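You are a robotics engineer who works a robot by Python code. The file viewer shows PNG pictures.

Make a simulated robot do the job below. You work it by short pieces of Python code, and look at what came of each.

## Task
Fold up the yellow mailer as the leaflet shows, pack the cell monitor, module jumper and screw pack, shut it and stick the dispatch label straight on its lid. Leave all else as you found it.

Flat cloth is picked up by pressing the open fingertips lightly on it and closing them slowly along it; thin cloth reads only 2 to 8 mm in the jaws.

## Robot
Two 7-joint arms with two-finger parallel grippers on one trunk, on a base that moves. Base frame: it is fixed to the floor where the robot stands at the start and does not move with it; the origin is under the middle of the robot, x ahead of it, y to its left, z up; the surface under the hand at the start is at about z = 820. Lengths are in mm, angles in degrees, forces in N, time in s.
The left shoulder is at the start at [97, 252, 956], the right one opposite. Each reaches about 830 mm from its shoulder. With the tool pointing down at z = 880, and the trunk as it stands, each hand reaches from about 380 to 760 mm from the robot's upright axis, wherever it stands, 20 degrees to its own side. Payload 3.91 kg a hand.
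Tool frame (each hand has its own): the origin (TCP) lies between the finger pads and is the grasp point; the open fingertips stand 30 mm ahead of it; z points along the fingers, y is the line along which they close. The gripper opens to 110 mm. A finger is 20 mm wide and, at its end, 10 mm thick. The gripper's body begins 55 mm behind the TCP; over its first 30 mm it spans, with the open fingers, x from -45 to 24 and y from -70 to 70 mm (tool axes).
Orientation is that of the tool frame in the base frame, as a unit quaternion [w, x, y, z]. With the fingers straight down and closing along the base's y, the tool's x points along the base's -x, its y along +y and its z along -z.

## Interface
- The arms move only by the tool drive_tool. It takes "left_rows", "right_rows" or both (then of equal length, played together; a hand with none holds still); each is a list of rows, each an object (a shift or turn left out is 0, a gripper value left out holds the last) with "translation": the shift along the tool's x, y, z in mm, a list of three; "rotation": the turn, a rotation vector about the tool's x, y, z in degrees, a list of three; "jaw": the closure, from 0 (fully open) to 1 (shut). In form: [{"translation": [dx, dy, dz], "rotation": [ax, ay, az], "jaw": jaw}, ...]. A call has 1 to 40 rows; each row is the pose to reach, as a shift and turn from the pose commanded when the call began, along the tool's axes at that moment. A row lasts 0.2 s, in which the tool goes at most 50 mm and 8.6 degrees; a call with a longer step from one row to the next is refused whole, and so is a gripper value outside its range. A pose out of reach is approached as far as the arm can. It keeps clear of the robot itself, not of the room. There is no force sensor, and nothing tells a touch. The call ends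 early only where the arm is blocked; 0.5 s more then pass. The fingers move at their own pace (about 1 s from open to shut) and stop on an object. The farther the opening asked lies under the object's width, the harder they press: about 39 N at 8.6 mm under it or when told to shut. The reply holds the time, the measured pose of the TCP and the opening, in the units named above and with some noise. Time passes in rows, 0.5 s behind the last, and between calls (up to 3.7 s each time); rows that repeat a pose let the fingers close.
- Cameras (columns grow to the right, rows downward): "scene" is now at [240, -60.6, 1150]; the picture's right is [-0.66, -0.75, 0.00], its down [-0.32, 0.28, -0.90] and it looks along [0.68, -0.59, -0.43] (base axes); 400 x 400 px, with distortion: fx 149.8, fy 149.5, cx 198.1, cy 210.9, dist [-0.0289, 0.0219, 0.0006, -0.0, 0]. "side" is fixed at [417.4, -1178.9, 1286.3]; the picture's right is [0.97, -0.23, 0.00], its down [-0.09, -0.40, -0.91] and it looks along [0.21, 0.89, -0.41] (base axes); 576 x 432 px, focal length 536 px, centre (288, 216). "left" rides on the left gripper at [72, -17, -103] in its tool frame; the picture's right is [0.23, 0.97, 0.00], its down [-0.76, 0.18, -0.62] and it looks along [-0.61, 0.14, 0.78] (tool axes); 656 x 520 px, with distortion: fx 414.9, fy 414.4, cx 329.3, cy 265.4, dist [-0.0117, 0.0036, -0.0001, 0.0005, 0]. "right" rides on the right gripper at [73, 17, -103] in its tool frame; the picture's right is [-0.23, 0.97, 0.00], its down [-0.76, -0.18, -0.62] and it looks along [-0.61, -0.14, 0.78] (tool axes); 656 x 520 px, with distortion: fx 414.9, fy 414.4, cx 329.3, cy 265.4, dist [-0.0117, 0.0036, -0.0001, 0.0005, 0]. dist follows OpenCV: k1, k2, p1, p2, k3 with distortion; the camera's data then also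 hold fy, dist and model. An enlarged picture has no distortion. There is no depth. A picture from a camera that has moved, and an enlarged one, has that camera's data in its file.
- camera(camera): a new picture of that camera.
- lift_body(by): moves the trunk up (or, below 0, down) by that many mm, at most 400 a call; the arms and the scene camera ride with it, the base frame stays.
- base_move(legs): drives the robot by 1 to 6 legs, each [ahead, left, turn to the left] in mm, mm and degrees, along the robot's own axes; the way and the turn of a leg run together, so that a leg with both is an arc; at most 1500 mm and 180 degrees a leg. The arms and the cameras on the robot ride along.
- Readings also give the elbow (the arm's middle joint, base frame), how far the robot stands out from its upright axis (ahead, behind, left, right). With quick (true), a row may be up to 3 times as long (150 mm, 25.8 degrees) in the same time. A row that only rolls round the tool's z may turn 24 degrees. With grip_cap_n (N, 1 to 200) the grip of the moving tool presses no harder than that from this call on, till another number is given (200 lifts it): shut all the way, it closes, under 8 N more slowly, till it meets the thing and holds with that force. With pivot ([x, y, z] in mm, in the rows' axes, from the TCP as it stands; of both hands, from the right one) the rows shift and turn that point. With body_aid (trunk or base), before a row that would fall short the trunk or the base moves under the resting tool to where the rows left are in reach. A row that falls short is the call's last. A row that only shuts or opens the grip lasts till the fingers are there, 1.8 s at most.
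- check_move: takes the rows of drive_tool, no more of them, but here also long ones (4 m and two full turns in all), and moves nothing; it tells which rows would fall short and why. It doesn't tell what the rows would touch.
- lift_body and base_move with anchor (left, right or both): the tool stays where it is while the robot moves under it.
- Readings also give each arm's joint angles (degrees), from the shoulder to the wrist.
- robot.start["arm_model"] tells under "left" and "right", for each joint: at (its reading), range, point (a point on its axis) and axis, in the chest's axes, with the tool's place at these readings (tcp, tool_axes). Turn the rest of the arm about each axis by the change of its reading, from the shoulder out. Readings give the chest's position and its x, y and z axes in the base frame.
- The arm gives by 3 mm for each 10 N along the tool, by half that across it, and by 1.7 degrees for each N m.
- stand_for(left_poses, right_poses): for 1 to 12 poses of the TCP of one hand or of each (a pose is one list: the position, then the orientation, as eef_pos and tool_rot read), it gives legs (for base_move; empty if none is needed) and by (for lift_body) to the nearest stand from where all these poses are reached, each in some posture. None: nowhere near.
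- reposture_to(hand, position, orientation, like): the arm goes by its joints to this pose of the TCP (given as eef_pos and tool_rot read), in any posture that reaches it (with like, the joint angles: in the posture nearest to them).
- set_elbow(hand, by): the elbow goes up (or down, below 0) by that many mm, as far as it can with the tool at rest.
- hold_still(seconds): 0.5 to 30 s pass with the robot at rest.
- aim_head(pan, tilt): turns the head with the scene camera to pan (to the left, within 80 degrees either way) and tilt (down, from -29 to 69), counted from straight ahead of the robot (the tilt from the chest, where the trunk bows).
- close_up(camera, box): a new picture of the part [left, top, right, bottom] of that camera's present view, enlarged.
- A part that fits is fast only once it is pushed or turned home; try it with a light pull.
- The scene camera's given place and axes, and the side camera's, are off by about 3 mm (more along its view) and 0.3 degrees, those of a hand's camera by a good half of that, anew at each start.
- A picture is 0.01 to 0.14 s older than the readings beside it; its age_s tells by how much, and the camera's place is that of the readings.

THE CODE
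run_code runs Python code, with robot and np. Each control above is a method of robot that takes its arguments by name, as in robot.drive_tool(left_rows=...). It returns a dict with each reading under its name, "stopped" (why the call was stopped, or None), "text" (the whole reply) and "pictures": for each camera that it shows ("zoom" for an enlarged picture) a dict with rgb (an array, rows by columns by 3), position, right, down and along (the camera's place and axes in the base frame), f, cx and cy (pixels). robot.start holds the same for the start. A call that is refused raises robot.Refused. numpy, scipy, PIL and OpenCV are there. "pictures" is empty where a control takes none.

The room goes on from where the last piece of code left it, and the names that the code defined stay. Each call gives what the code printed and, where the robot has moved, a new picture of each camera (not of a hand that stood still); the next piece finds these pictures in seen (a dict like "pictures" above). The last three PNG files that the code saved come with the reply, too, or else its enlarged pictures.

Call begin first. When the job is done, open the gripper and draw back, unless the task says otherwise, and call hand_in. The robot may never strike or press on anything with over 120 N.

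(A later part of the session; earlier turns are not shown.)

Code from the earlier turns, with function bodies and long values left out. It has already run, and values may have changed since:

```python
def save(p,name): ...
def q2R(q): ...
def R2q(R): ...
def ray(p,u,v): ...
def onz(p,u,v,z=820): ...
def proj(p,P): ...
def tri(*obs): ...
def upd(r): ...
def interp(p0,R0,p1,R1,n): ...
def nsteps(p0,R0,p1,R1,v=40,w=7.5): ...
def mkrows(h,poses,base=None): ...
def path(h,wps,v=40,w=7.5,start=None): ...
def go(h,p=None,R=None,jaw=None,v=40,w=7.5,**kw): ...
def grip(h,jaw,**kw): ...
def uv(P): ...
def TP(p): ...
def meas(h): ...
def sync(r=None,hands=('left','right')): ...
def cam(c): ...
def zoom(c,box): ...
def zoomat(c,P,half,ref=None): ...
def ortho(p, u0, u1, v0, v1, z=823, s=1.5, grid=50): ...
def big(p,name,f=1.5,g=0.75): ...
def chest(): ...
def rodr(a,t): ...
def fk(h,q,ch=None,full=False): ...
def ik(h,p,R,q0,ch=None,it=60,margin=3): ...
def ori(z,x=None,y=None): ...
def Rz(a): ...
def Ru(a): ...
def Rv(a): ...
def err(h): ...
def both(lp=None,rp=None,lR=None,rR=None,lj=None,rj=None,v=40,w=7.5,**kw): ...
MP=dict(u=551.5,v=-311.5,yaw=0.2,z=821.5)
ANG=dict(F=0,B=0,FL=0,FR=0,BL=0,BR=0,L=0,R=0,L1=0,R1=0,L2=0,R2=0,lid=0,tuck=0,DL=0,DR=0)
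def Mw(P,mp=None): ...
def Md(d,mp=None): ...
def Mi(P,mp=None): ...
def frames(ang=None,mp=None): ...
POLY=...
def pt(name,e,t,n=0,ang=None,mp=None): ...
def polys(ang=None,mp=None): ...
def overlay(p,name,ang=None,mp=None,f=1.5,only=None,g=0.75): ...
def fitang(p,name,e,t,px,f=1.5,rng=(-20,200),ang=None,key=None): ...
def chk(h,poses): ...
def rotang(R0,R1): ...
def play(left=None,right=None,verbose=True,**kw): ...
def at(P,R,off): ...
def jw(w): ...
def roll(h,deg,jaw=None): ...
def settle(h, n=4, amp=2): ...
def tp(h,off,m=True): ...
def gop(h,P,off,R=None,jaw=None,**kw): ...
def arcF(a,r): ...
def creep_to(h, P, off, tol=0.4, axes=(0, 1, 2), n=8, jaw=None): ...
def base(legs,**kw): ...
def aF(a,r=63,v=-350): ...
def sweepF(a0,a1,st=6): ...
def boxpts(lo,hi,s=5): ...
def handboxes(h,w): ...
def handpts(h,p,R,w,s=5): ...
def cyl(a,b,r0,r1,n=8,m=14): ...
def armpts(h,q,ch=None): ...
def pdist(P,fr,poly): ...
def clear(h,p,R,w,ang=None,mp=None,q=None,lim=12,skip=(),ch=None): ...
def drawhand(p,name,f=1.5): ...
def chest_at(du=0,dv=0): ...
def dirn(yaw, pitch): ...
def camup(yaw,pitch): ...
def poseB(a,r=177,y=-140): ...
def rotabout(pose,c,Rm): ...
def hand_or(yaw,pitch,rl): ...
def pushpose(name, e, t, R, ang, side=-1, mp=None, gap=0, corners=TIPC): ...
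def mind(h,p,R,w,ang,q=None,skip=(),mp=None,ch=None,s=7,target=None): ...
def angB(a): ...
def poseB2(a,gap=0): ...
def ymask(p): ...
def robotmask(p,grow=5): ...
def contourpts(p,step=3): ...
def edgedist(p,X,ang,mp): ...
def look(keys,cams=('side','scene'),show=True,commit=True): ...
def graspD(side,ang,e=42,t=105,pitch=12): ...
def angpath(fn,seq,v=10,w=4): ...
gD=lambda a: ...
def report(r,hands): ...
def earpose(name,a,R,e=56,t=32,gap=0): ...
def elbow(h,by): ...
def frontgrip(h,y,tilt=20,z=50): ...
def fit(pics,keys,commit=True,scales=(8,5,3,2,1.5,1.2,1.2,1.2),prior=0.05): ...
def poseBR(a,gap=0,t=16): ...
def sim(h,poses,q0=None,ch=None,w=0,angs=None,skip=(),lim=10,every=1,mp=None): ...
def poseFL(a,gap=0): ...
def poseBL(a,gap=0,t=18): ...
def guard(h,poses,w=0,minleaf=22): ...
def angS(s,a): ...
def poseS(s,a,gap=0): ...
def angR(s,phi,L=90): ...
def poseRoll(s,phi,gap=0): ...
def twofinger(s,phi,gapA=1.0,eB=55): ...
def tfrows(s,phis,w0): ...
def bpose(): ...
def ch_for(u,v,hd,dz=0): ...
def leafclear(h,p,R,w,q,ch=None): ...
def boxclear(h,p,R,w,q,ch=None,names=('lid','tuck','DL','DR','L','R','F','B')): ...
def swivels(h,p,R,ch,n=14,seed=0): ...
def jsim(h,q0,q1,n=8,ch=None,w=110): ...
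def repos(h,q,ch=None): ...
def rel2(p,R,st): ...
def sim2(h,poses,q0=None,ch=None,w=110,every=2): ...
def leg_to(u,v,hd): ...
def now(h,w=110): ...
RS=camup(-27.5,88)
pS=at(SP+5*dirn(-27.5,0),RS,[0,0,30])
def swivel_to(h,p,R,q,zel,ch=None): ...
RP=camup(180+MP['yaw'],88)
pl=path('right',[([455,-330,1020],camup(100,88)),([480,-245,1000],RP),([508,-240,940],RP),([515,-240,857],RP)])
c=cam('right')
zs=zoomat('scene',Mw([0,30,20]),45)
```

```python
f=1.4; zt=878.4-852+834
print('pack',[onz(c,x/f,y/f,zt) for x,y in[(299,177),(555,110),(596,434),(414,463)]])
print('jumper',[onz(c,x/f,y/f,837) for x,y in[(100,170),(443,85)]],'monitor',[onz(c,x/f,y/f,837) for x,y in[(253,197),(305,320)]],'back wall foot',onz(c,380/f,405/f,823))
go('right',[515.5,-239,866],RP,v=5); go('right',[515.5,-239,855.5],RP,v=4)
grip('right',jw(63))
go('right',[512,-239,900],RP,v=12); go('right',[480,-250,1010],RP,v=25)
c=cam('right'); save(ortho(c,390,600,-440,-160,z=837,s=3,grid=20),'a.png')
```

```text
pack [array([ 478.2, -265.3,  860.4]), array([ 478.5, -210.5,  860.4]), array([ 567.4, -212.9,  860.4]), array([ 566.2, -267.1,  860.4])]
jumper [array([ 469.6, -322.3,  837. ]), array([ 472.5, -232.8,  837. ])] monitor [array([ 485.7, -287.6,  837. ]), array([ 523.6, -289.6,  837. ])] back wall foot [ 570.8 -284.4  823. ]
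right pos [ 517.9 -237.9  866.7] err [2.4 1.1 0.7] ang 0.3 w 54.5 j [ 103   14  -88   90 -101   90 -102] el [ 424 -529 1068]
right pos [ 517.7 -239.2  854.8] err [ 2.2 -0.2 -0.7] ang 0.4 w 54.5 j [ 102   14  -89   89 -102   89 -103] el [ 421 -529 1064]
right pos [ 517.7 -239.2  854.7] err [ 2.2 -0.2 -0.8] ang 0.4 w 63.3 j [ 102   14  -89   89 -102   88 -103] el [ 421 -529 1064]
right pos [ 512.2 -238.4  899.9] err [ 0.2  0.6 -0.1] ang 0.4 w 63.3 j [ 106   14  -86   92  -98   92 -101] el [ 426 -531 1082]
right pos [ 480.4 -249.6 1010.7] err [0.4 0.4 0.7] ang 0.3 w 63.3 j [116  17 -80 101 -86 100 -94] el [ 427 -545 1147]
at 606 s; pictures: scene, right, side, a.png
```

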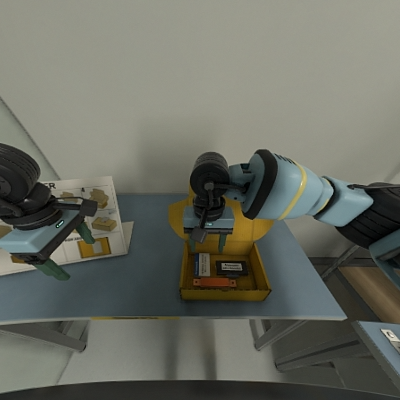

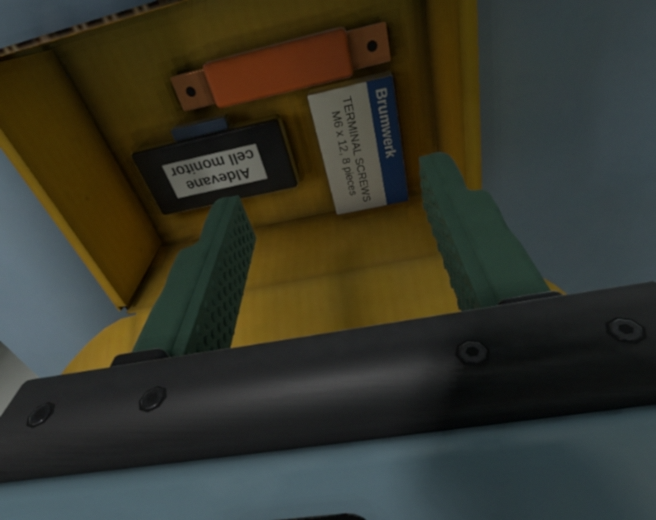

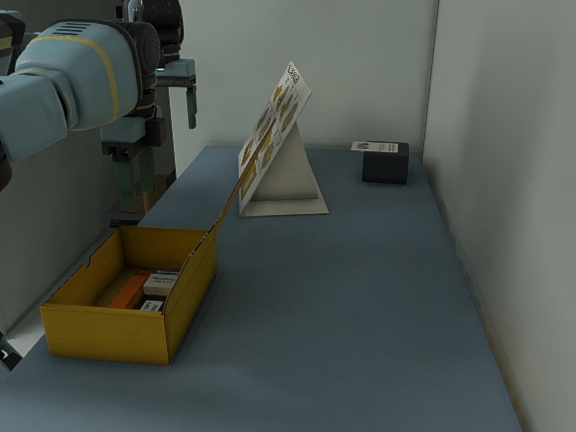

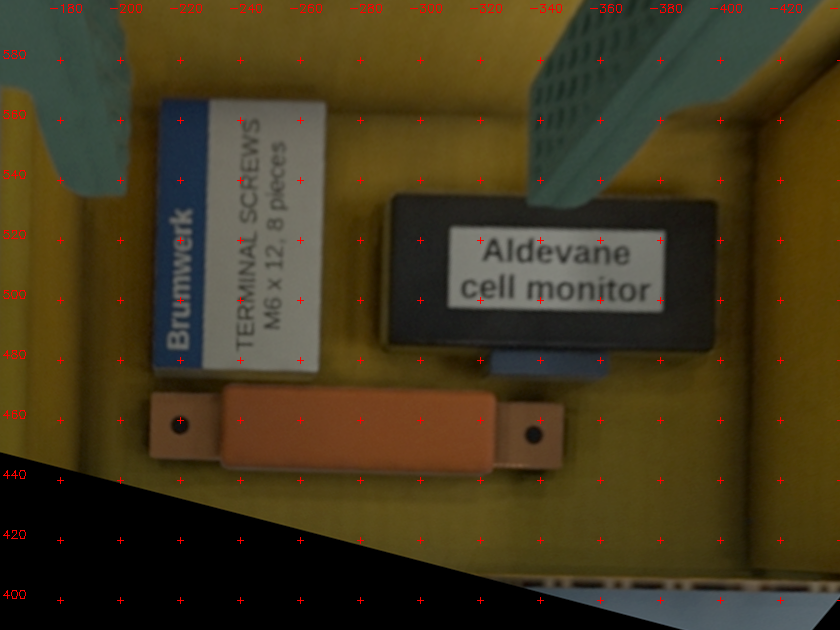

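```python
print({k:np.round(POLY[k]).tolist() for k in('lid','tuck','DL','L','F')})
pl=path('right',[([440,-400,1030],camup(120,80)),([440,-520,1050],camup(90,50))]); sim2('right',pl,every=4,w=63); play(right=pl)
go('left',[400,80,1060],camup(-90,60))
base([leg_to(125,-270,0)])
look(['u','v','yaw','lid','DR','DL','tuck'])
def graspT(ang,e=46,t=-103,beta=25):
    o,E,T_,N=frames(ang)['tuck']; z=T_*np.cos(np.radians(beta))-E*np.sin(np.radians(beta))
    return o+e*E+t*T_,ori(z,x=-E)
a0={'lid':ANG['lid'],'tuck':ANG['tuck']}
seq=[a0,{'lid':-10,'tuck':104},{'lid':0,'tuck':66},{'lid':24,'tuck':66},{'lid':2,'tuck':66}]
p0,R0=graspT(a0); print(p0,R0)
for q in swivels('right',p0,R0,None,8): print(np.round(q),np.round(fk('right',q,full=True)[2][3]))
```

```text
{'lid': [[0, -115], [159, -115], [159, 115], [0, 115]], 'tuck': [[0, -110], [55, -110], [67, -104], [72, -92], [72, 92], [67, 104], [55, 110], [0, 110]], 'DL': [[0, 3], [15, 6], [35, 20], [55, 47], [69, 72], [69, 131], [0, 153]], 'L': [[0.0, -83.0], [78.0, -83.0], [78.0, 83.0], [0.0, 83.0]], 'F': [[0.0, -123.0], [78.0, -123.0], [78.0, 123.0], [0.0, 123.0]]}
0 [ 475. -269. 1012.] e0 [116  21 -80 104 -85  99 -87] el [ 423 -569 1147] (320, 'f+') (95, 'f-', 'F')
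4 [ 455. -344. 1022.] e0 [115  36 -76 115 -80  98 -61] el [ 388 -650 1145] (396, 'f+') (93, 'f-', 'F')
8 [ 440. -420. 1033.] e0 [113  54 -72 122 -73  93 -45] el [ 321 -732 1140] (476, 'f+') (101, 'f-', 'R')
12 [ 440. -500. 1047.] e0 [105  76 -66 120 -60  79 -51] el [ 210 -796 1134] (558, 'f+') (130, 'f+', 'DR')
13 [ 440. -520. 1050.] e0 [103  80 -66 119 -55  76 -53] el [ 184 -804 1137] (579, 'f+') (133, 'f+', 'DR')
right pos [ 440.7 -519.1 1050.5] err [0.7 0.9 0.5] ang 0.2 w 63.3 j [100  80 -64 118 -56  76 -53] el [ 188 -801 1136]
left pos [ 400.6   79.9 1058.8] err [ 0.6 -0.1 -1.2] ang 0.6 w 84.9 j [105  85 -63 126 -60  82 -47] el [ 159  355 1150]
base None [ 118.3 -272.8    0. ] -19.3 []
fit {'u': 490.7, 'v': -302.2, 'yaw': -1.1, 'lid': -27.8, 'DR': 4.9, 'DL': 6.7, 'tuck': 3.9} n 382 med 0.68
[ 674.7 -408.7 1076.7] [[-0.4 -0.9 -0.2]
 [-0.4  0.   0.9]
 [-0.8  0.4 -0.4]]
[116.  44. -89.  81. -25.  67. 130.] [ 441. -738. 1145.]
[ 125.   44. -104.   81.  -14.   65.  122.] [ 441. -735. 1179.]
[ 123.   44. -101.   81.  -16.   65.  124.] [ 441. -736. 1172.]
[106.  43. -74.  81. -35.  71. 136.] [ 442. -734. 1110.]
at 614 s; pictures: scene, right, left, side, a.png, b.png
```

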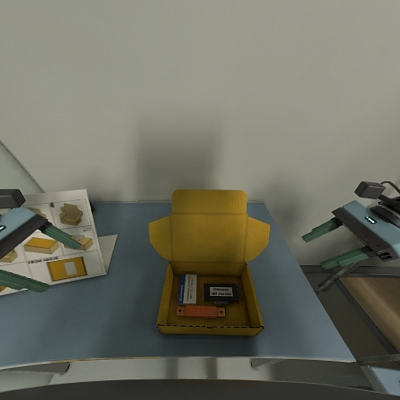

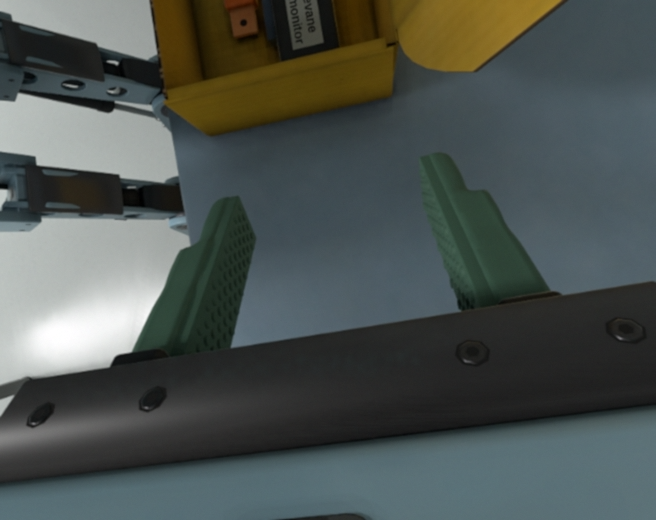

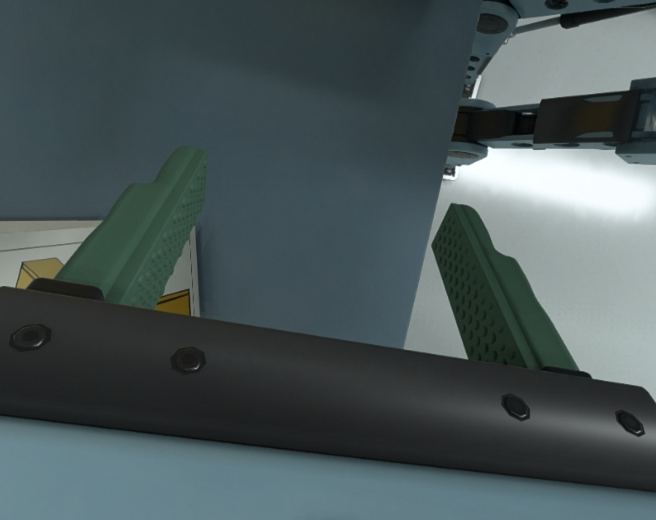

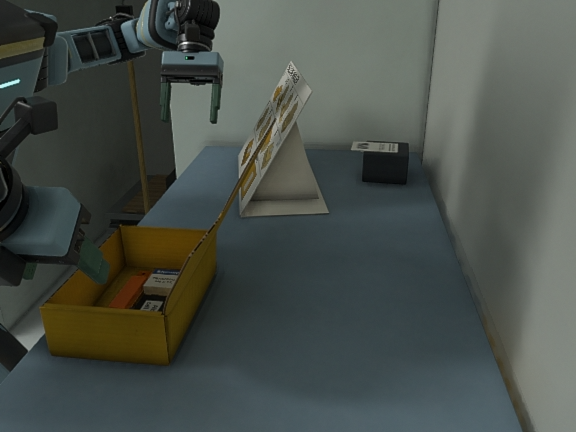

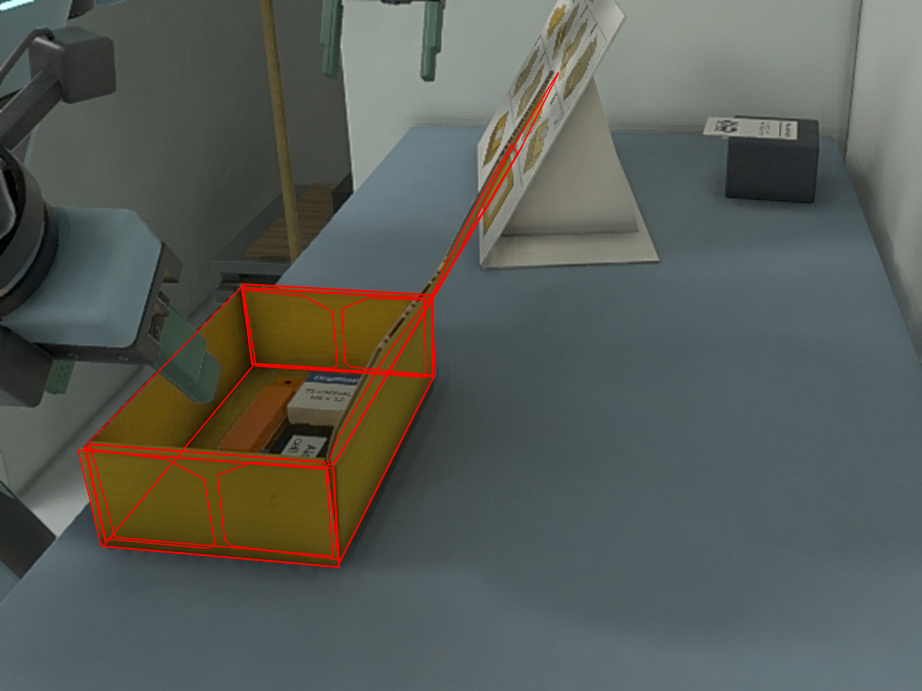

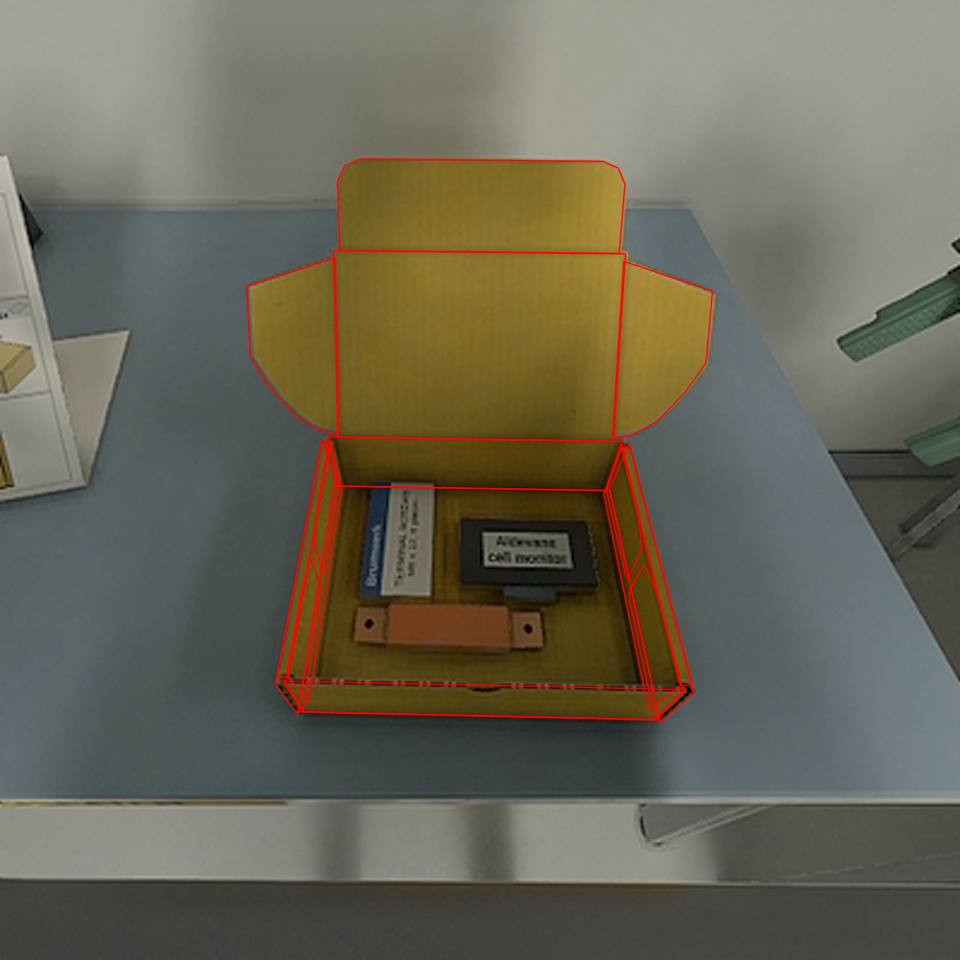

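```python
r=upd(robot.aim_head(pan=-50,tilt=25)); s=cam('scene'); big(s,'a.png',2.2); upd(robot.aim_head(pan=0,tilt=40))
sA=s
pre=p0-75*R0[:,2]
Rm=R0@Rz(-180)
pl1=path('right',[(pre+[-60,-20,10],Rm)]); q=sim('right',pl1,w=60,every=3,lim=25)
pl2=[(pl1[-1][0],Rm@Rz(20*(i+1))) for i in range(9)]; q=sim('right',pl2,q,w=60,every=3,lim=25)
pl3=path('right',[(pre,R0),(p0,R0)],start=(pl1[-1][0],R0)); q=sim('right',pl3,q,w=50,lim=25)
def angseq(fn,seq,v=10,w=4):
    out=[];A=[]
    for a,b in zip(seq[:-1],seq[1:]):
        pa,pb=fn(a),fn(b); n=nsteps(pa[0],pa[1],pb[0],pb[1],v,w)
        n=max(n,int(np.ceil(max(abs(b[k]-a[k]) for k in a)/w)))
        for i in range(n):
            x={k:a[k]+(b[k]-a[k])*(i+1)/n for k in a}; A.append(x); out.append(fn(x))
    return out,A
pl4,A4=angseq(graspT,seq); q=sim('right',pl4,q,w=3,angs=A4,every=4,lim=25,skip=(('f+','tuck'),('f-','tuck')))
```

```text
0 [ 545. -551. 1062.] e0 [101  75 -64 112 -52  77 -50] el [ 296 -840 1129] [] 
3 [ 607. -510. 1102.] e0 [102  61 -63  94 -39  79 -42] el [ 366 -804 1114] [] 
4 [ 628. -497. 1115.] e0 [102  56 -63  89 -35  79 -40] el [ 386 -789 1110] [] 
0 [ 628. -497. 1115.] e0 [105  57 -67  89 -33  78 -21] el [ 385 -791 1118] [] 
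3 [ 628. -497. 1115.] e0 [113  58 -79  89 -27  76  35] el [ 382 -795 1141] [] 
6 [ 628. -497. 1115.] e0 [121  59 -90  89 -22  74  90] el [ 379 -796 1163] [] 
8 [ 628. -497. 1115.] e0 [127  59 -98  89 -18  73 127] el [ 378 -795 1178] [] 
0 [ 658. -487. 1110.] e0 [125  53 -98  81 -17  75 125] el [ 404 -775 1178] [] 
1 [ 688. -477. 1105.] e0 [124  47 -98  72 -17  77 124] el [ 428 -751 1176] [] 
2 [ 681. -443. 1091.] e0 [123  46 -99  77 -17  71 124] el [ 434 -745 1172] ['f+/tuck 23', 'f-/tuck 23'] 
3 [ 675. -409. 1077.] e0 [122  44 -99  81 -18  65 125] el [ 441 -737 1167] ['f+/tuck 23', 'f-/tuck 23'] 
0 [ 670. -409. 1079.] e0 [122  46 -98  83 -19  63 123] el [ 436 -743 1169] ['f+/lid 23', 'f-/lid 23'] 
4 [ 652. -408. 1085.] e0 [123  51 -97  94 -26  53 115] el [ 413 -767 1172] ['f+/lid 23', 'f-/lid 23'] 
8 [ 634. -408. 1088.] e0 [123  56 -96 105 -33  43 108] el [ 390 -787 1170] ['f+/lid 23', 'f-/lid 23'] 
12 [ 616. -408. 1087.] e0 [122  61 -96 114 -40  33 101] el [ 368 -804 1164] ['f+/lid 23', 'f-/lid 23'] 
16 [ 599. -407. 1083.] e0 [120  65 -95 122 -47  23  92] el [ 348 -817 1154] ['f+/lid 23', 'f-/lid 23'] 
20 [ 584. -407. 1075.] e0 [115  69 -94 128 -53  13  80] el [ 331 -825 1141] ['f+/lid 23', 'f-/lid 23'] 
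24 [ 573. -407. 1066.] e0 [101  71 -85 131 -55   6  63] el [ 317 -830 1113] ['f+/lid 23', 'f-/lid 23'] 
28 [ 564. -407. 1055.] e0 [ 72  68 -59 132 -54   6  39] el [ 298 -826 1055] ['f+/lid 20', 'f-/lid 23'] 
32 [ 554. -406. 1061.] e0 [ 82  71 -69 135 -55   4  46] el [ 299 -833 1081] ['f+/lid 22', 'f-/lid 23'] 
36 [ 545. -406. 1071.] e0 [111  74 -96 137 -54   2  62] el [ 304 -837 1132] ['f+/lid 23', 'f-/lid 23'] 
40 [ 530. -406. 1076.] e0 [ 128   74 -112  140  -54    1   70] el [ 299 -839 1159] ['f+/lid 23', 'f-/lid 23'] 
41 [ 521. -406. 1073.] e2 [ 123   76 -108  141  -57    0   69] el [ 293 -841 1149] ['f+/lid 23', 'f-/lid 23'] 
42 [ 512. -406. 1070.] e9 [103  77 -89 141 -59   3  64] el [ 285 -843 1123] ['f+/lid 23', 'f-/lid 23'] 
43 [ 503. -405. 1067.] e15 [ 84  77 -71 141 -56   6  56] el [ 277 -843 1099] ['f+/lid 23', 'f-/lid 23'] 
44 [ 494. -405. 1063.] e20 [ 68  75 -55 141 -53   8  48] el [ 267 -842 1076] ['f+/lid 23', 'f-/lid 23'] 
45 [ 486. -405. 1059.] e24 [ 53  73 -42 141 -53  10  41] el [ 256 -838 1051] ['f+/lid 23', 'f-/lid 23'] 
46 [ 478. -405. 1054.] e28 [ 41  69 -31 141 -55  13  37] el [ 242 -832 1025] ['f+/lid 23', 'f-/lid 23'] 
47 [ 470. -405. 1048.] e31 [ 32  65 -23 141 -57  17  33] el [ 226 -823  997] ['f+/lid 23', 'f-/lid 23'] 
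48 [ 478. -405. 1054.] e28 [ 38  67 -27 141 -62  16  43] el [ 239 -827 1012] ['f+/lid 23', 'f-/lid 23'] 
49 [ 487. -405. 1059.] e24 [ 45  69 -31 141 -67  15  55] el [ 250 -831 1027] ['f+/lid 23', 'f-/lid 23'] 
50 [ 496. -405. 1063.] e19 [ 51  70 -36 141 -74  15  67] el [ 260 -834 1039] ['f+/lid 23', 'f-/lid 23'] 
51 [ 505. -405. 1068.] e14 [ 56  71 -39 141 -81  16  80] el [ 267 -834 1046] ['f+/lid 23', 'f-/lid 23'] 
52 [ 514. -406. 1071.] e7 [ 59  70 -40 141 -88  18  91] el [ 274 -833 1049] ['f+/lid 23', 'f-/lid 23'] 
54 [ 533. -406. 1077.] e0 [ 64  68 -40 139 -91  23 102] el [ 289 -828 1047] ['f+/lid 23', 'f-/lid 23']
at 617 s; pictures: scene, side, a.png
```

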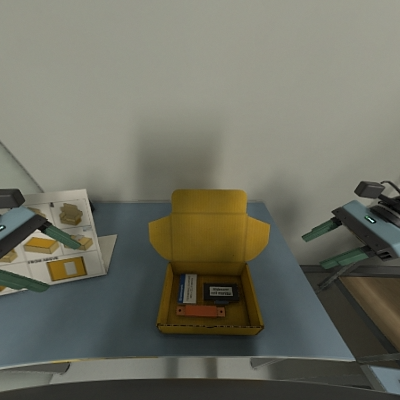

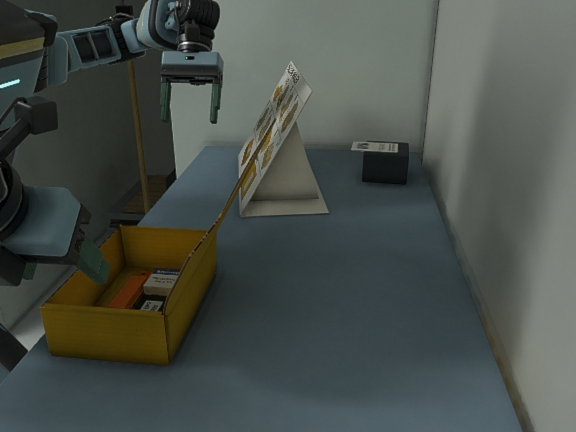

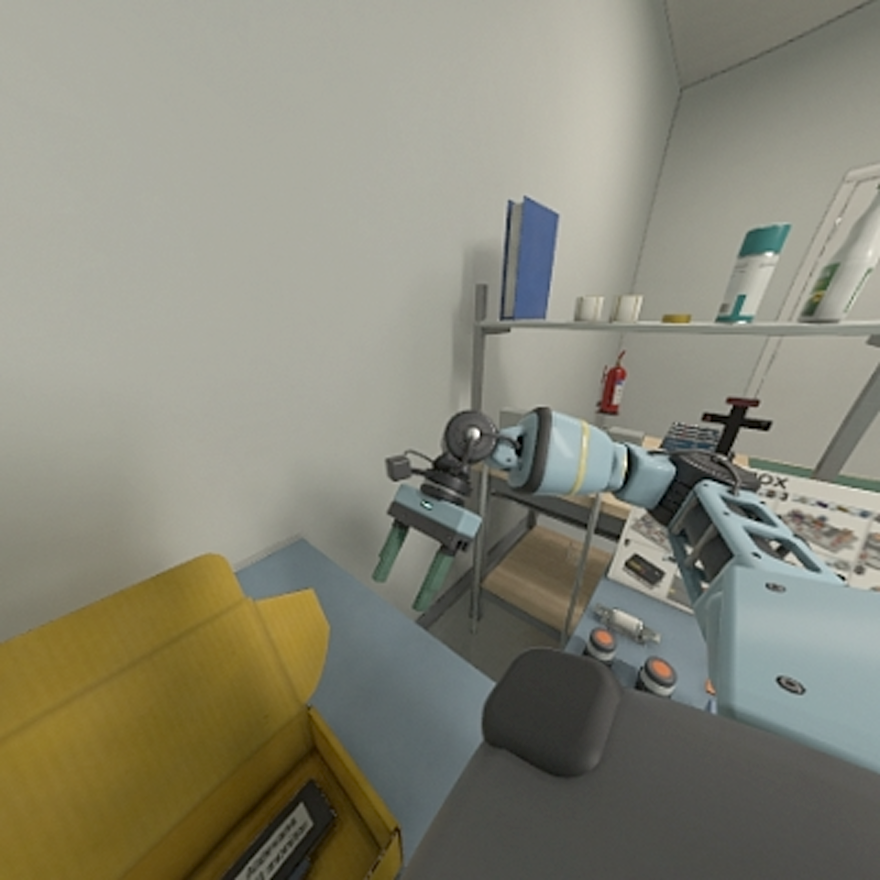

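```python
print('upright foot',onz(sA,474/2.2,633/2.2,0))
base([leg_to(55,-270,0)])
pl1=path('right',[(pre+[-60,-20,10],Rm)]); q=sim('right',pl1,w=60,every=5,lim=20)
pl2=[(pl1[-1][0],Rm@Rz(20*(i+1))) for i in range(9)]; q=sim('right',pl2,q,w=60,every=4,lim=20)
pl3=path('right',[(pre,R0),(p0,R0)],start=(pl1[-1][0],R0)); q=sim('right',pl3,q,w=50,lim=20)
q=sim('right',pl4,q,w=3,angs=A4,every=4,lim=20,skip=(('f+','tuck'),('f-','tuck')))
```

```text
upright foot [  824.6 -1256.4     0. ]
base None [  54.8 -271.     0. ] -19.8 []
0 [ 492. -550. 1063.] e0 [101  73 -64 109 -52  78 -51] el [ 239 -833 1128] [] 
4 [ 628. -497. 1115.] e0 [106  45 -64  68 -38  88 -44] el [ 368 -741 1116] [] 
0 [ 628. -497. 1115.] e0 [108  46 -68  68 -35  87 -26] el [ 367 -743 1123] [] 
4 [ 628. -497. 1115.] e0 [116  47 -83  68 -26  84  49] el [ 364 -748 1152] [] 
8 [ 628. -497. 1115.] e0 [125  47 -99  68 -16  81 123] el [ 361 -747 1182] [] 
0 [ 658. -487. 1110.] e0 [124  40 -99  58 -15  85 121] el [ 387 -717 1179] [] 
1 [ 688. -477. 1105.] e0 [122  32 -99  44 -15  90 119] el [ 412 -677 1173] [] 
2 [ 681. -443. 1091.] e0 [121  33 -99  51 -15  83 120] el [ 412 -679 1169] [] 
3 [ 675. -409. 1077.] e0 [120  32 -99  56 -15  77 120] el [ 414 -676 1164] [] 
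0 [ 670. -409. 1079.] e0 [121  34 -99  60 -17  74 118] el [ 408 -686 1167] [] 
4 [ 652. -408. 1085.] e0 [122  41 -97  75 -22  62 110] el [ 384 -722 1172] [] 
8 [ 634. -408. 1088.] e0 [122  48 -96  87 -28  50 101] el [ 361 -750 1170] [] 
12 [ 616. -408. 1087.] e0 [121  53 -94  98 -33  39  92] el [ 338 -772 1163] [] 
16 [ 599. -407. 1083.] e0 [117  58 -92 107 -39  29  82] el [ 318 -789 1150] [] 
20 [ 584. -407. 1075.] e0 [110  61 -88 113 -42  20  68] el [ 301 -801 1129] [] 
24 [ 573. -407. 1066.] e0 [ 97  63 -78 118 -43  14  49] el [ 286 -806 1096] [] 
28 [ 564. -407. 1055.] e0 [ 78  61 -60 119 -42  13  27] el [ 269 -802 1045] [] 
32 [ 554. -406. 1061.] e0 [ 84  64 -67 121 -42  11  34] el [ 268 -809 1066] [] 
36 [ 545. -406. 1071.] e0 [101  66 -82 124 -44  11  51] el [ 271 -816 1109] [] 
40 [ 530. -406. 1076.] e0 [109  68 -90 126 -45  10  60] el [ 266 -821 1129] [] 
44 [ 494. -405. 1063.] e0 [ 92  72 -78 134 -47   4  45] el [ 238 -830 1100] [] 
48 [ 478. -405. 1054.] e0 [ 76  72 -65 136 -48   3  36] el [ 222 -831 1074] [] 
52 [ 514. -406. 1071.] e0 [104  70 -87 130 -46   7  54] el [ 254 -826 1119] [] 
54 [ 533. -406. 1077.] e0 [110  68 -91 126 -44  11  61] el [ 268 -820 1131] []
at 620 s; pictures: scene, right, left, side
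```

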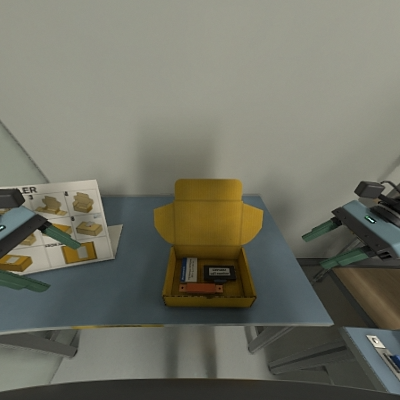

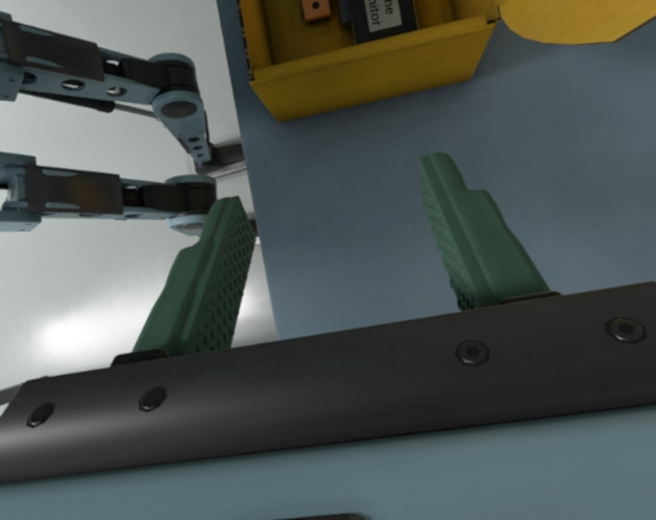

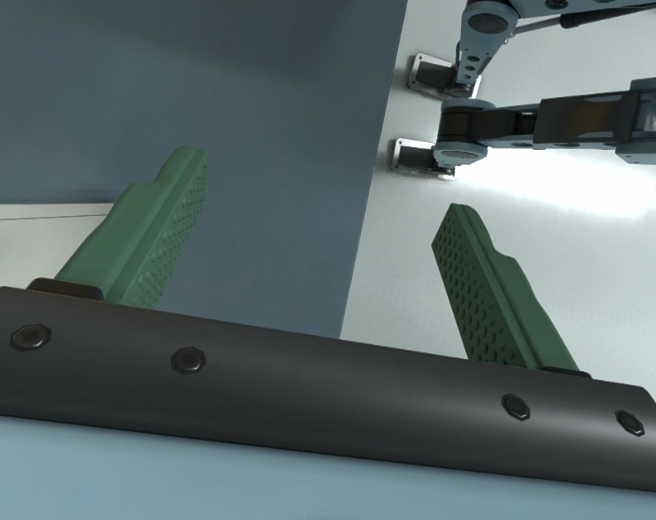

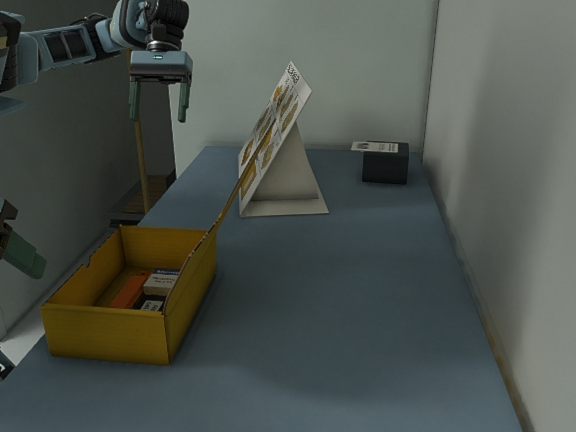

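```python
plL=path('left',[([470,-20,1090],camup(-90,0))]); sim2('left',plL,every=4,w=110)
play(left=[(p,R,0) for p,R,_ in plL],right=[(p,R,jw(50)) for p,R,_ in pl1])
roll('right',180)
go('right',pre,R0); settle('right')
go('right',pre,R0)
pics=look(['u','v','yaw','lid','DR','DL','tuck'],cams=('scene','left','right'))
```

```text
0 [ 427.   30. 1062.] e0 [103  85 -64 124 -55  78 -50] el [ 178  311 1148] (176, 'f-') (187, 'f-', 'DL')
4 [ 449.    5. 1076.] e0 [ 96  86 -67 118 -32  64 -71] el [ 173  312 1141] (173, 'f-') (163, 'f-', 'DL')
8 [ 470.  -20. 1090.] e0 [ 88  82 -69 114  -3  58 -96] el [ 195  307 1120] (139, 'j6') (140, 'f-', 'DL')
left pos [ 470.1  -20.1 1090.7] err [ 0.1 -0.1  0.7] ang 0.4 w 109.9 j [ 85  82 -66 114  -4  58 -95] el [ 195  306 1115]
right pos [ 626.9 -495.3 1115.5] err [-0.7  1.6  0.4] ang 0.2 w 49.9 j [106  45 -64  69 -38  87 -44] el [ 369 -742 1112]
right pos [ 628.2 -497.3 1115. ] err [ 0.7 -0.4 -0.1] ang 0.5 w 49.9 j [125  47 -98  68 -16  81 123] el [ 360 -750 1182]
right pos [ 687.3 -478.  1105.2] err [-0.3 -1.2  0.1] ang 0.2 w 49.9 j [121  32 -97  43 -16  90 119] el [ 411 -678 1171]
right bias [ 0.8 -1.6  0.6] [ 0.4 -0.1 -0.1]
right pos [ 688.1 -476.4 1104.6] err [ 0.5  0.5 -0.5] ang 0.3 w 49.9 j [121  32 -97  43 -16  91 119] el [ 416 -674 1169]
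fit {'u': 491.2, 'v': -301.1, 'yaw': -1.2, 'lid': -25.9, 'DR': 5.5, 'DL': 4.3, 'tuck': 1.9} n 465 med 0.85
at 628 s; pictures: scene, right, left, side, a.png, b.png, c.png
```

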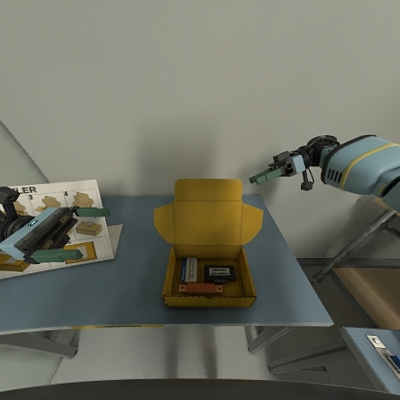

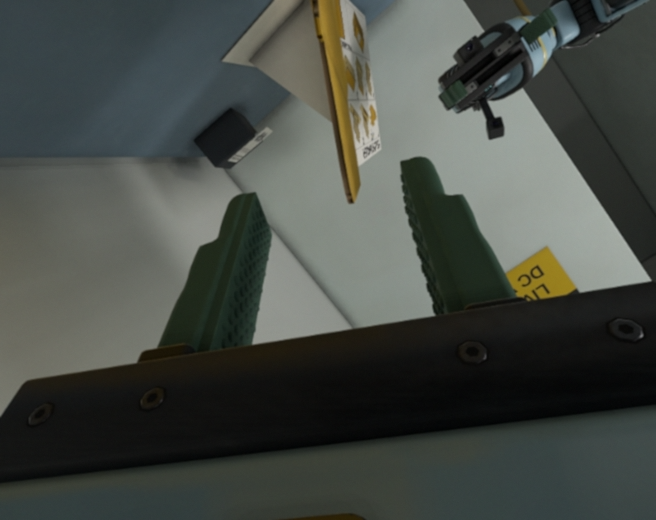

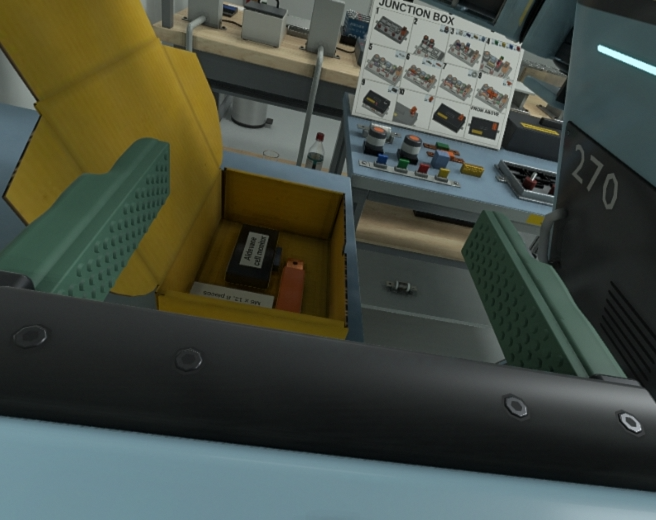

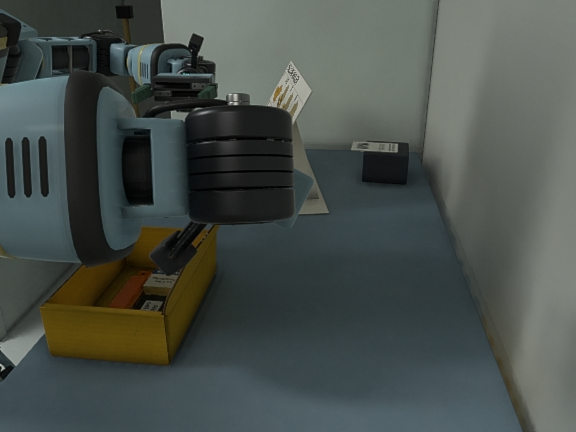

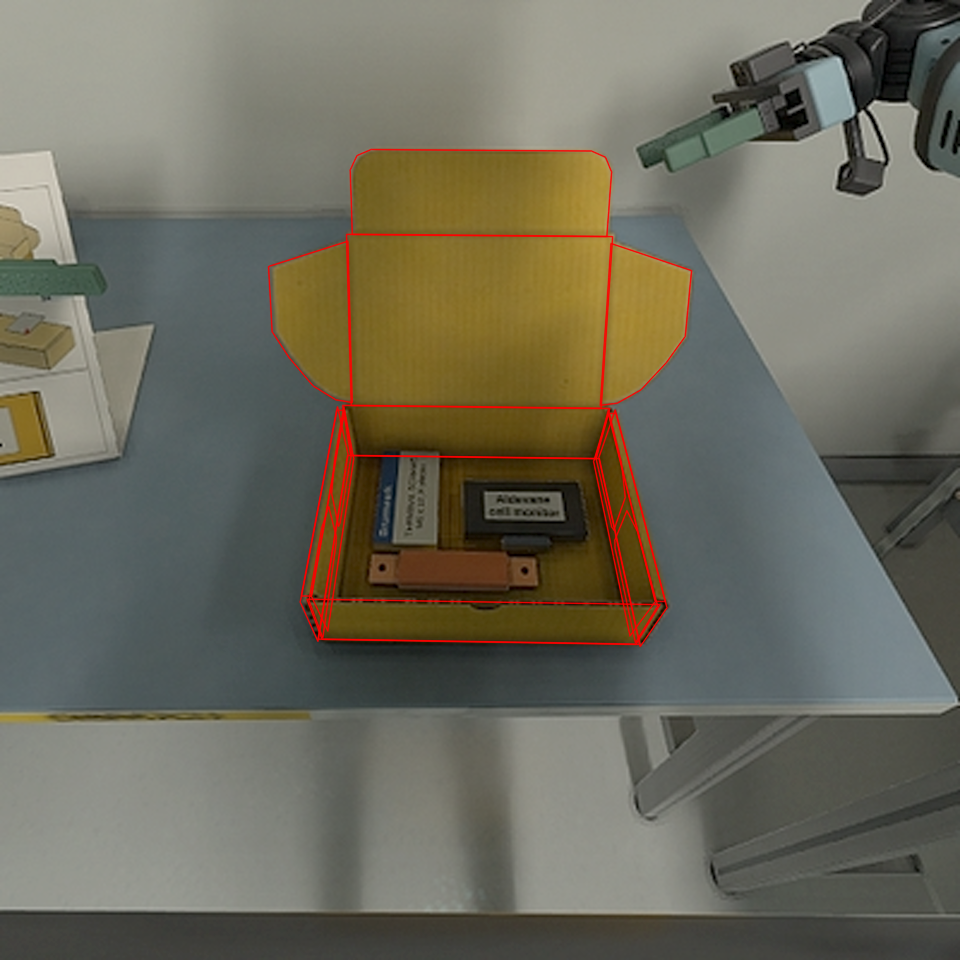

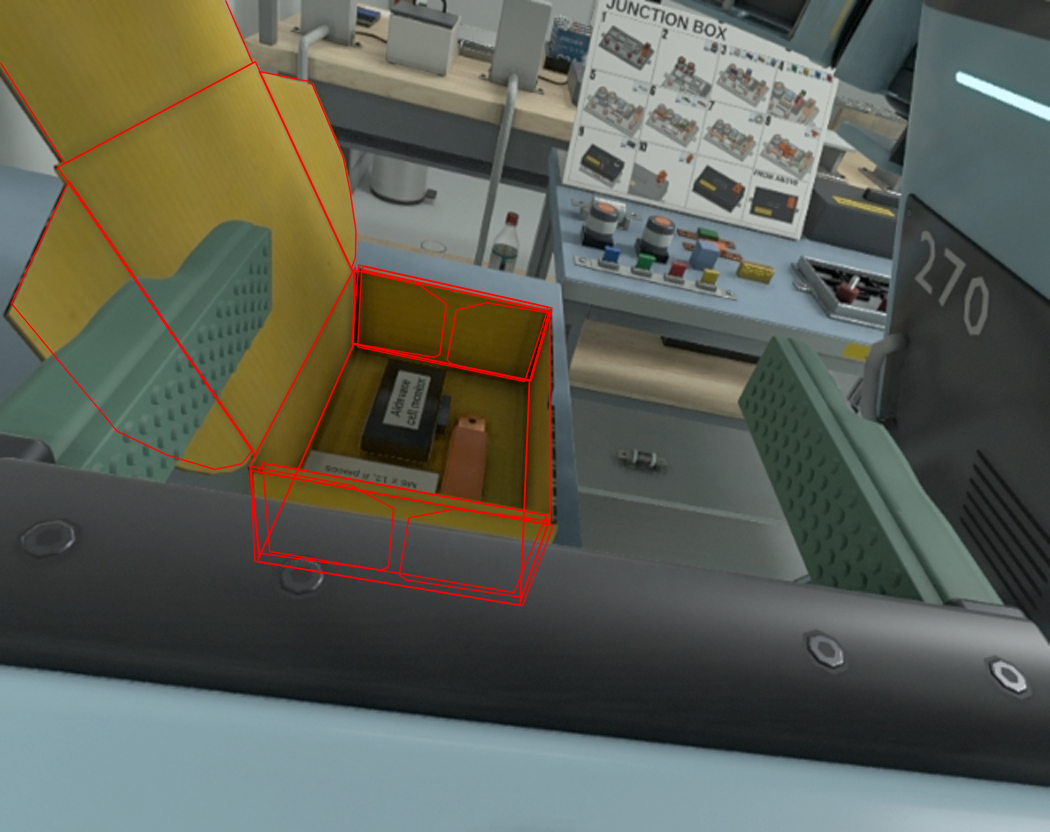

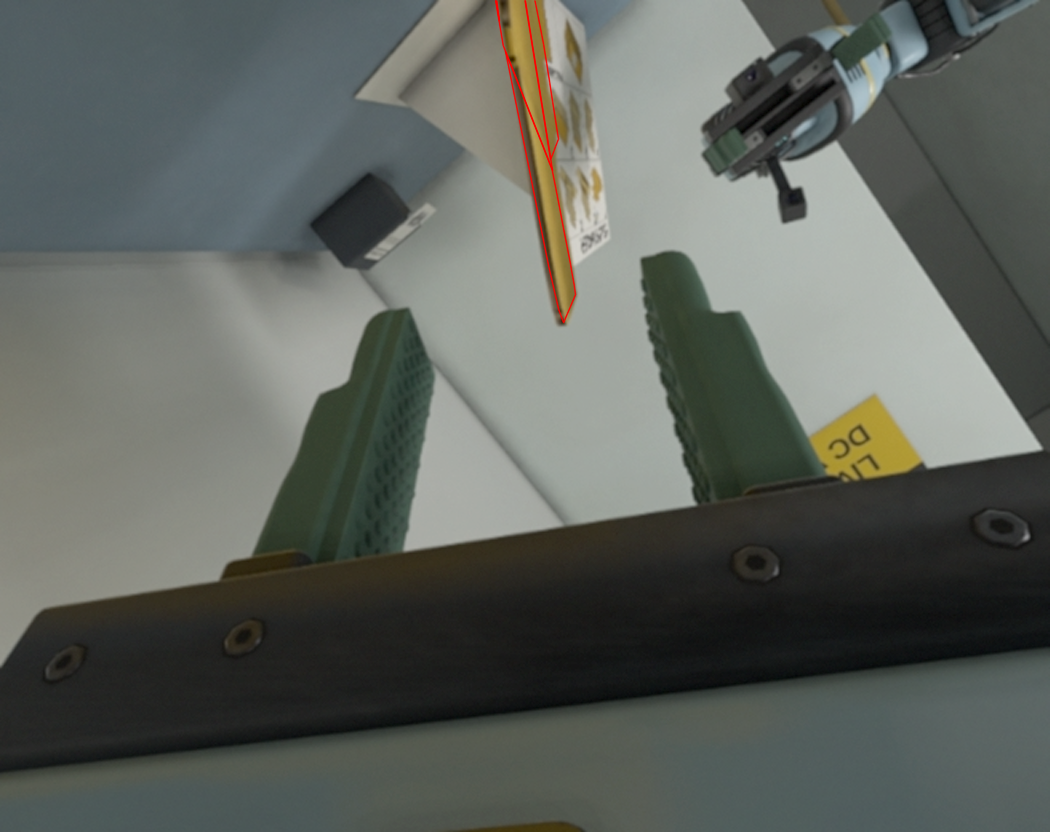

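```python
a0={'lid':ANG['lid'],'tuck':ANG['tuck']}
p0,R0=graspT(a0)
both(lp=[520,-10,1120],lR=camup(-90,-20),rp=p0-60*R0[:,2],rR=R0); now('left')
go('right',p0,R0,v=15)
grip('right',1,grip_cap_n=200)
pl,A=angseq(graspT,[a0,{'lid':-18,'tuck':55}]); play(right=pl)
ANG.update(A[-1])
pics=look(['u','v','yaw','lid','tuck'],cams=('scene','left','right'),commit=False)
```

```text
left pos [ 520.1  -10.4 1121.3] err [ 0.1 -0.4  1.3] ang 0.3 w 109.9 j [  86   72  -67  102   14   65 -105] el [ 239  290 1087]
right pos [ 680.7 -463.  1100.6] err [ 0.4 -0.5 -1.5] ang 0.4 w 49.9 j [ 124   34 -101   49  -13   86  119] el [ 407 -683 1174]
left leaf (89, 'j6') box (141, 'f-', 'DL') umax 590 vmax 343
right pos [ 670.5 -407.8 1078.8] err [ 0.5  0.1 -0.6] ang 0.2 w 49.9 j [ 123   33 -101   59  -14   76  121] el [ 413 -681 1168]
right pos [ 670.4 -408.  1078.9] err [ 0.3 -0.1 -0.5] ang 0.2 w 2.4 j [ 123   33 -101   58  -13   76  121] el [ 409 -681 1165]
right pos [ 603.9 -405.2 1085.3] err [0.2 1.3 0.1] ang 0.5 w 2.4 j [123  56 -96 104 -34  32  85] el [ 328 -786 1157]
fit {'u': 491.8, 'v': -301.4, 'yaw': -1.3, 'lid': -17.3, 'tuck': 53.3} n 269 med 0.96
at 635 s; pictures: scene, right, left, side, a.png, b.png, c.png
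```

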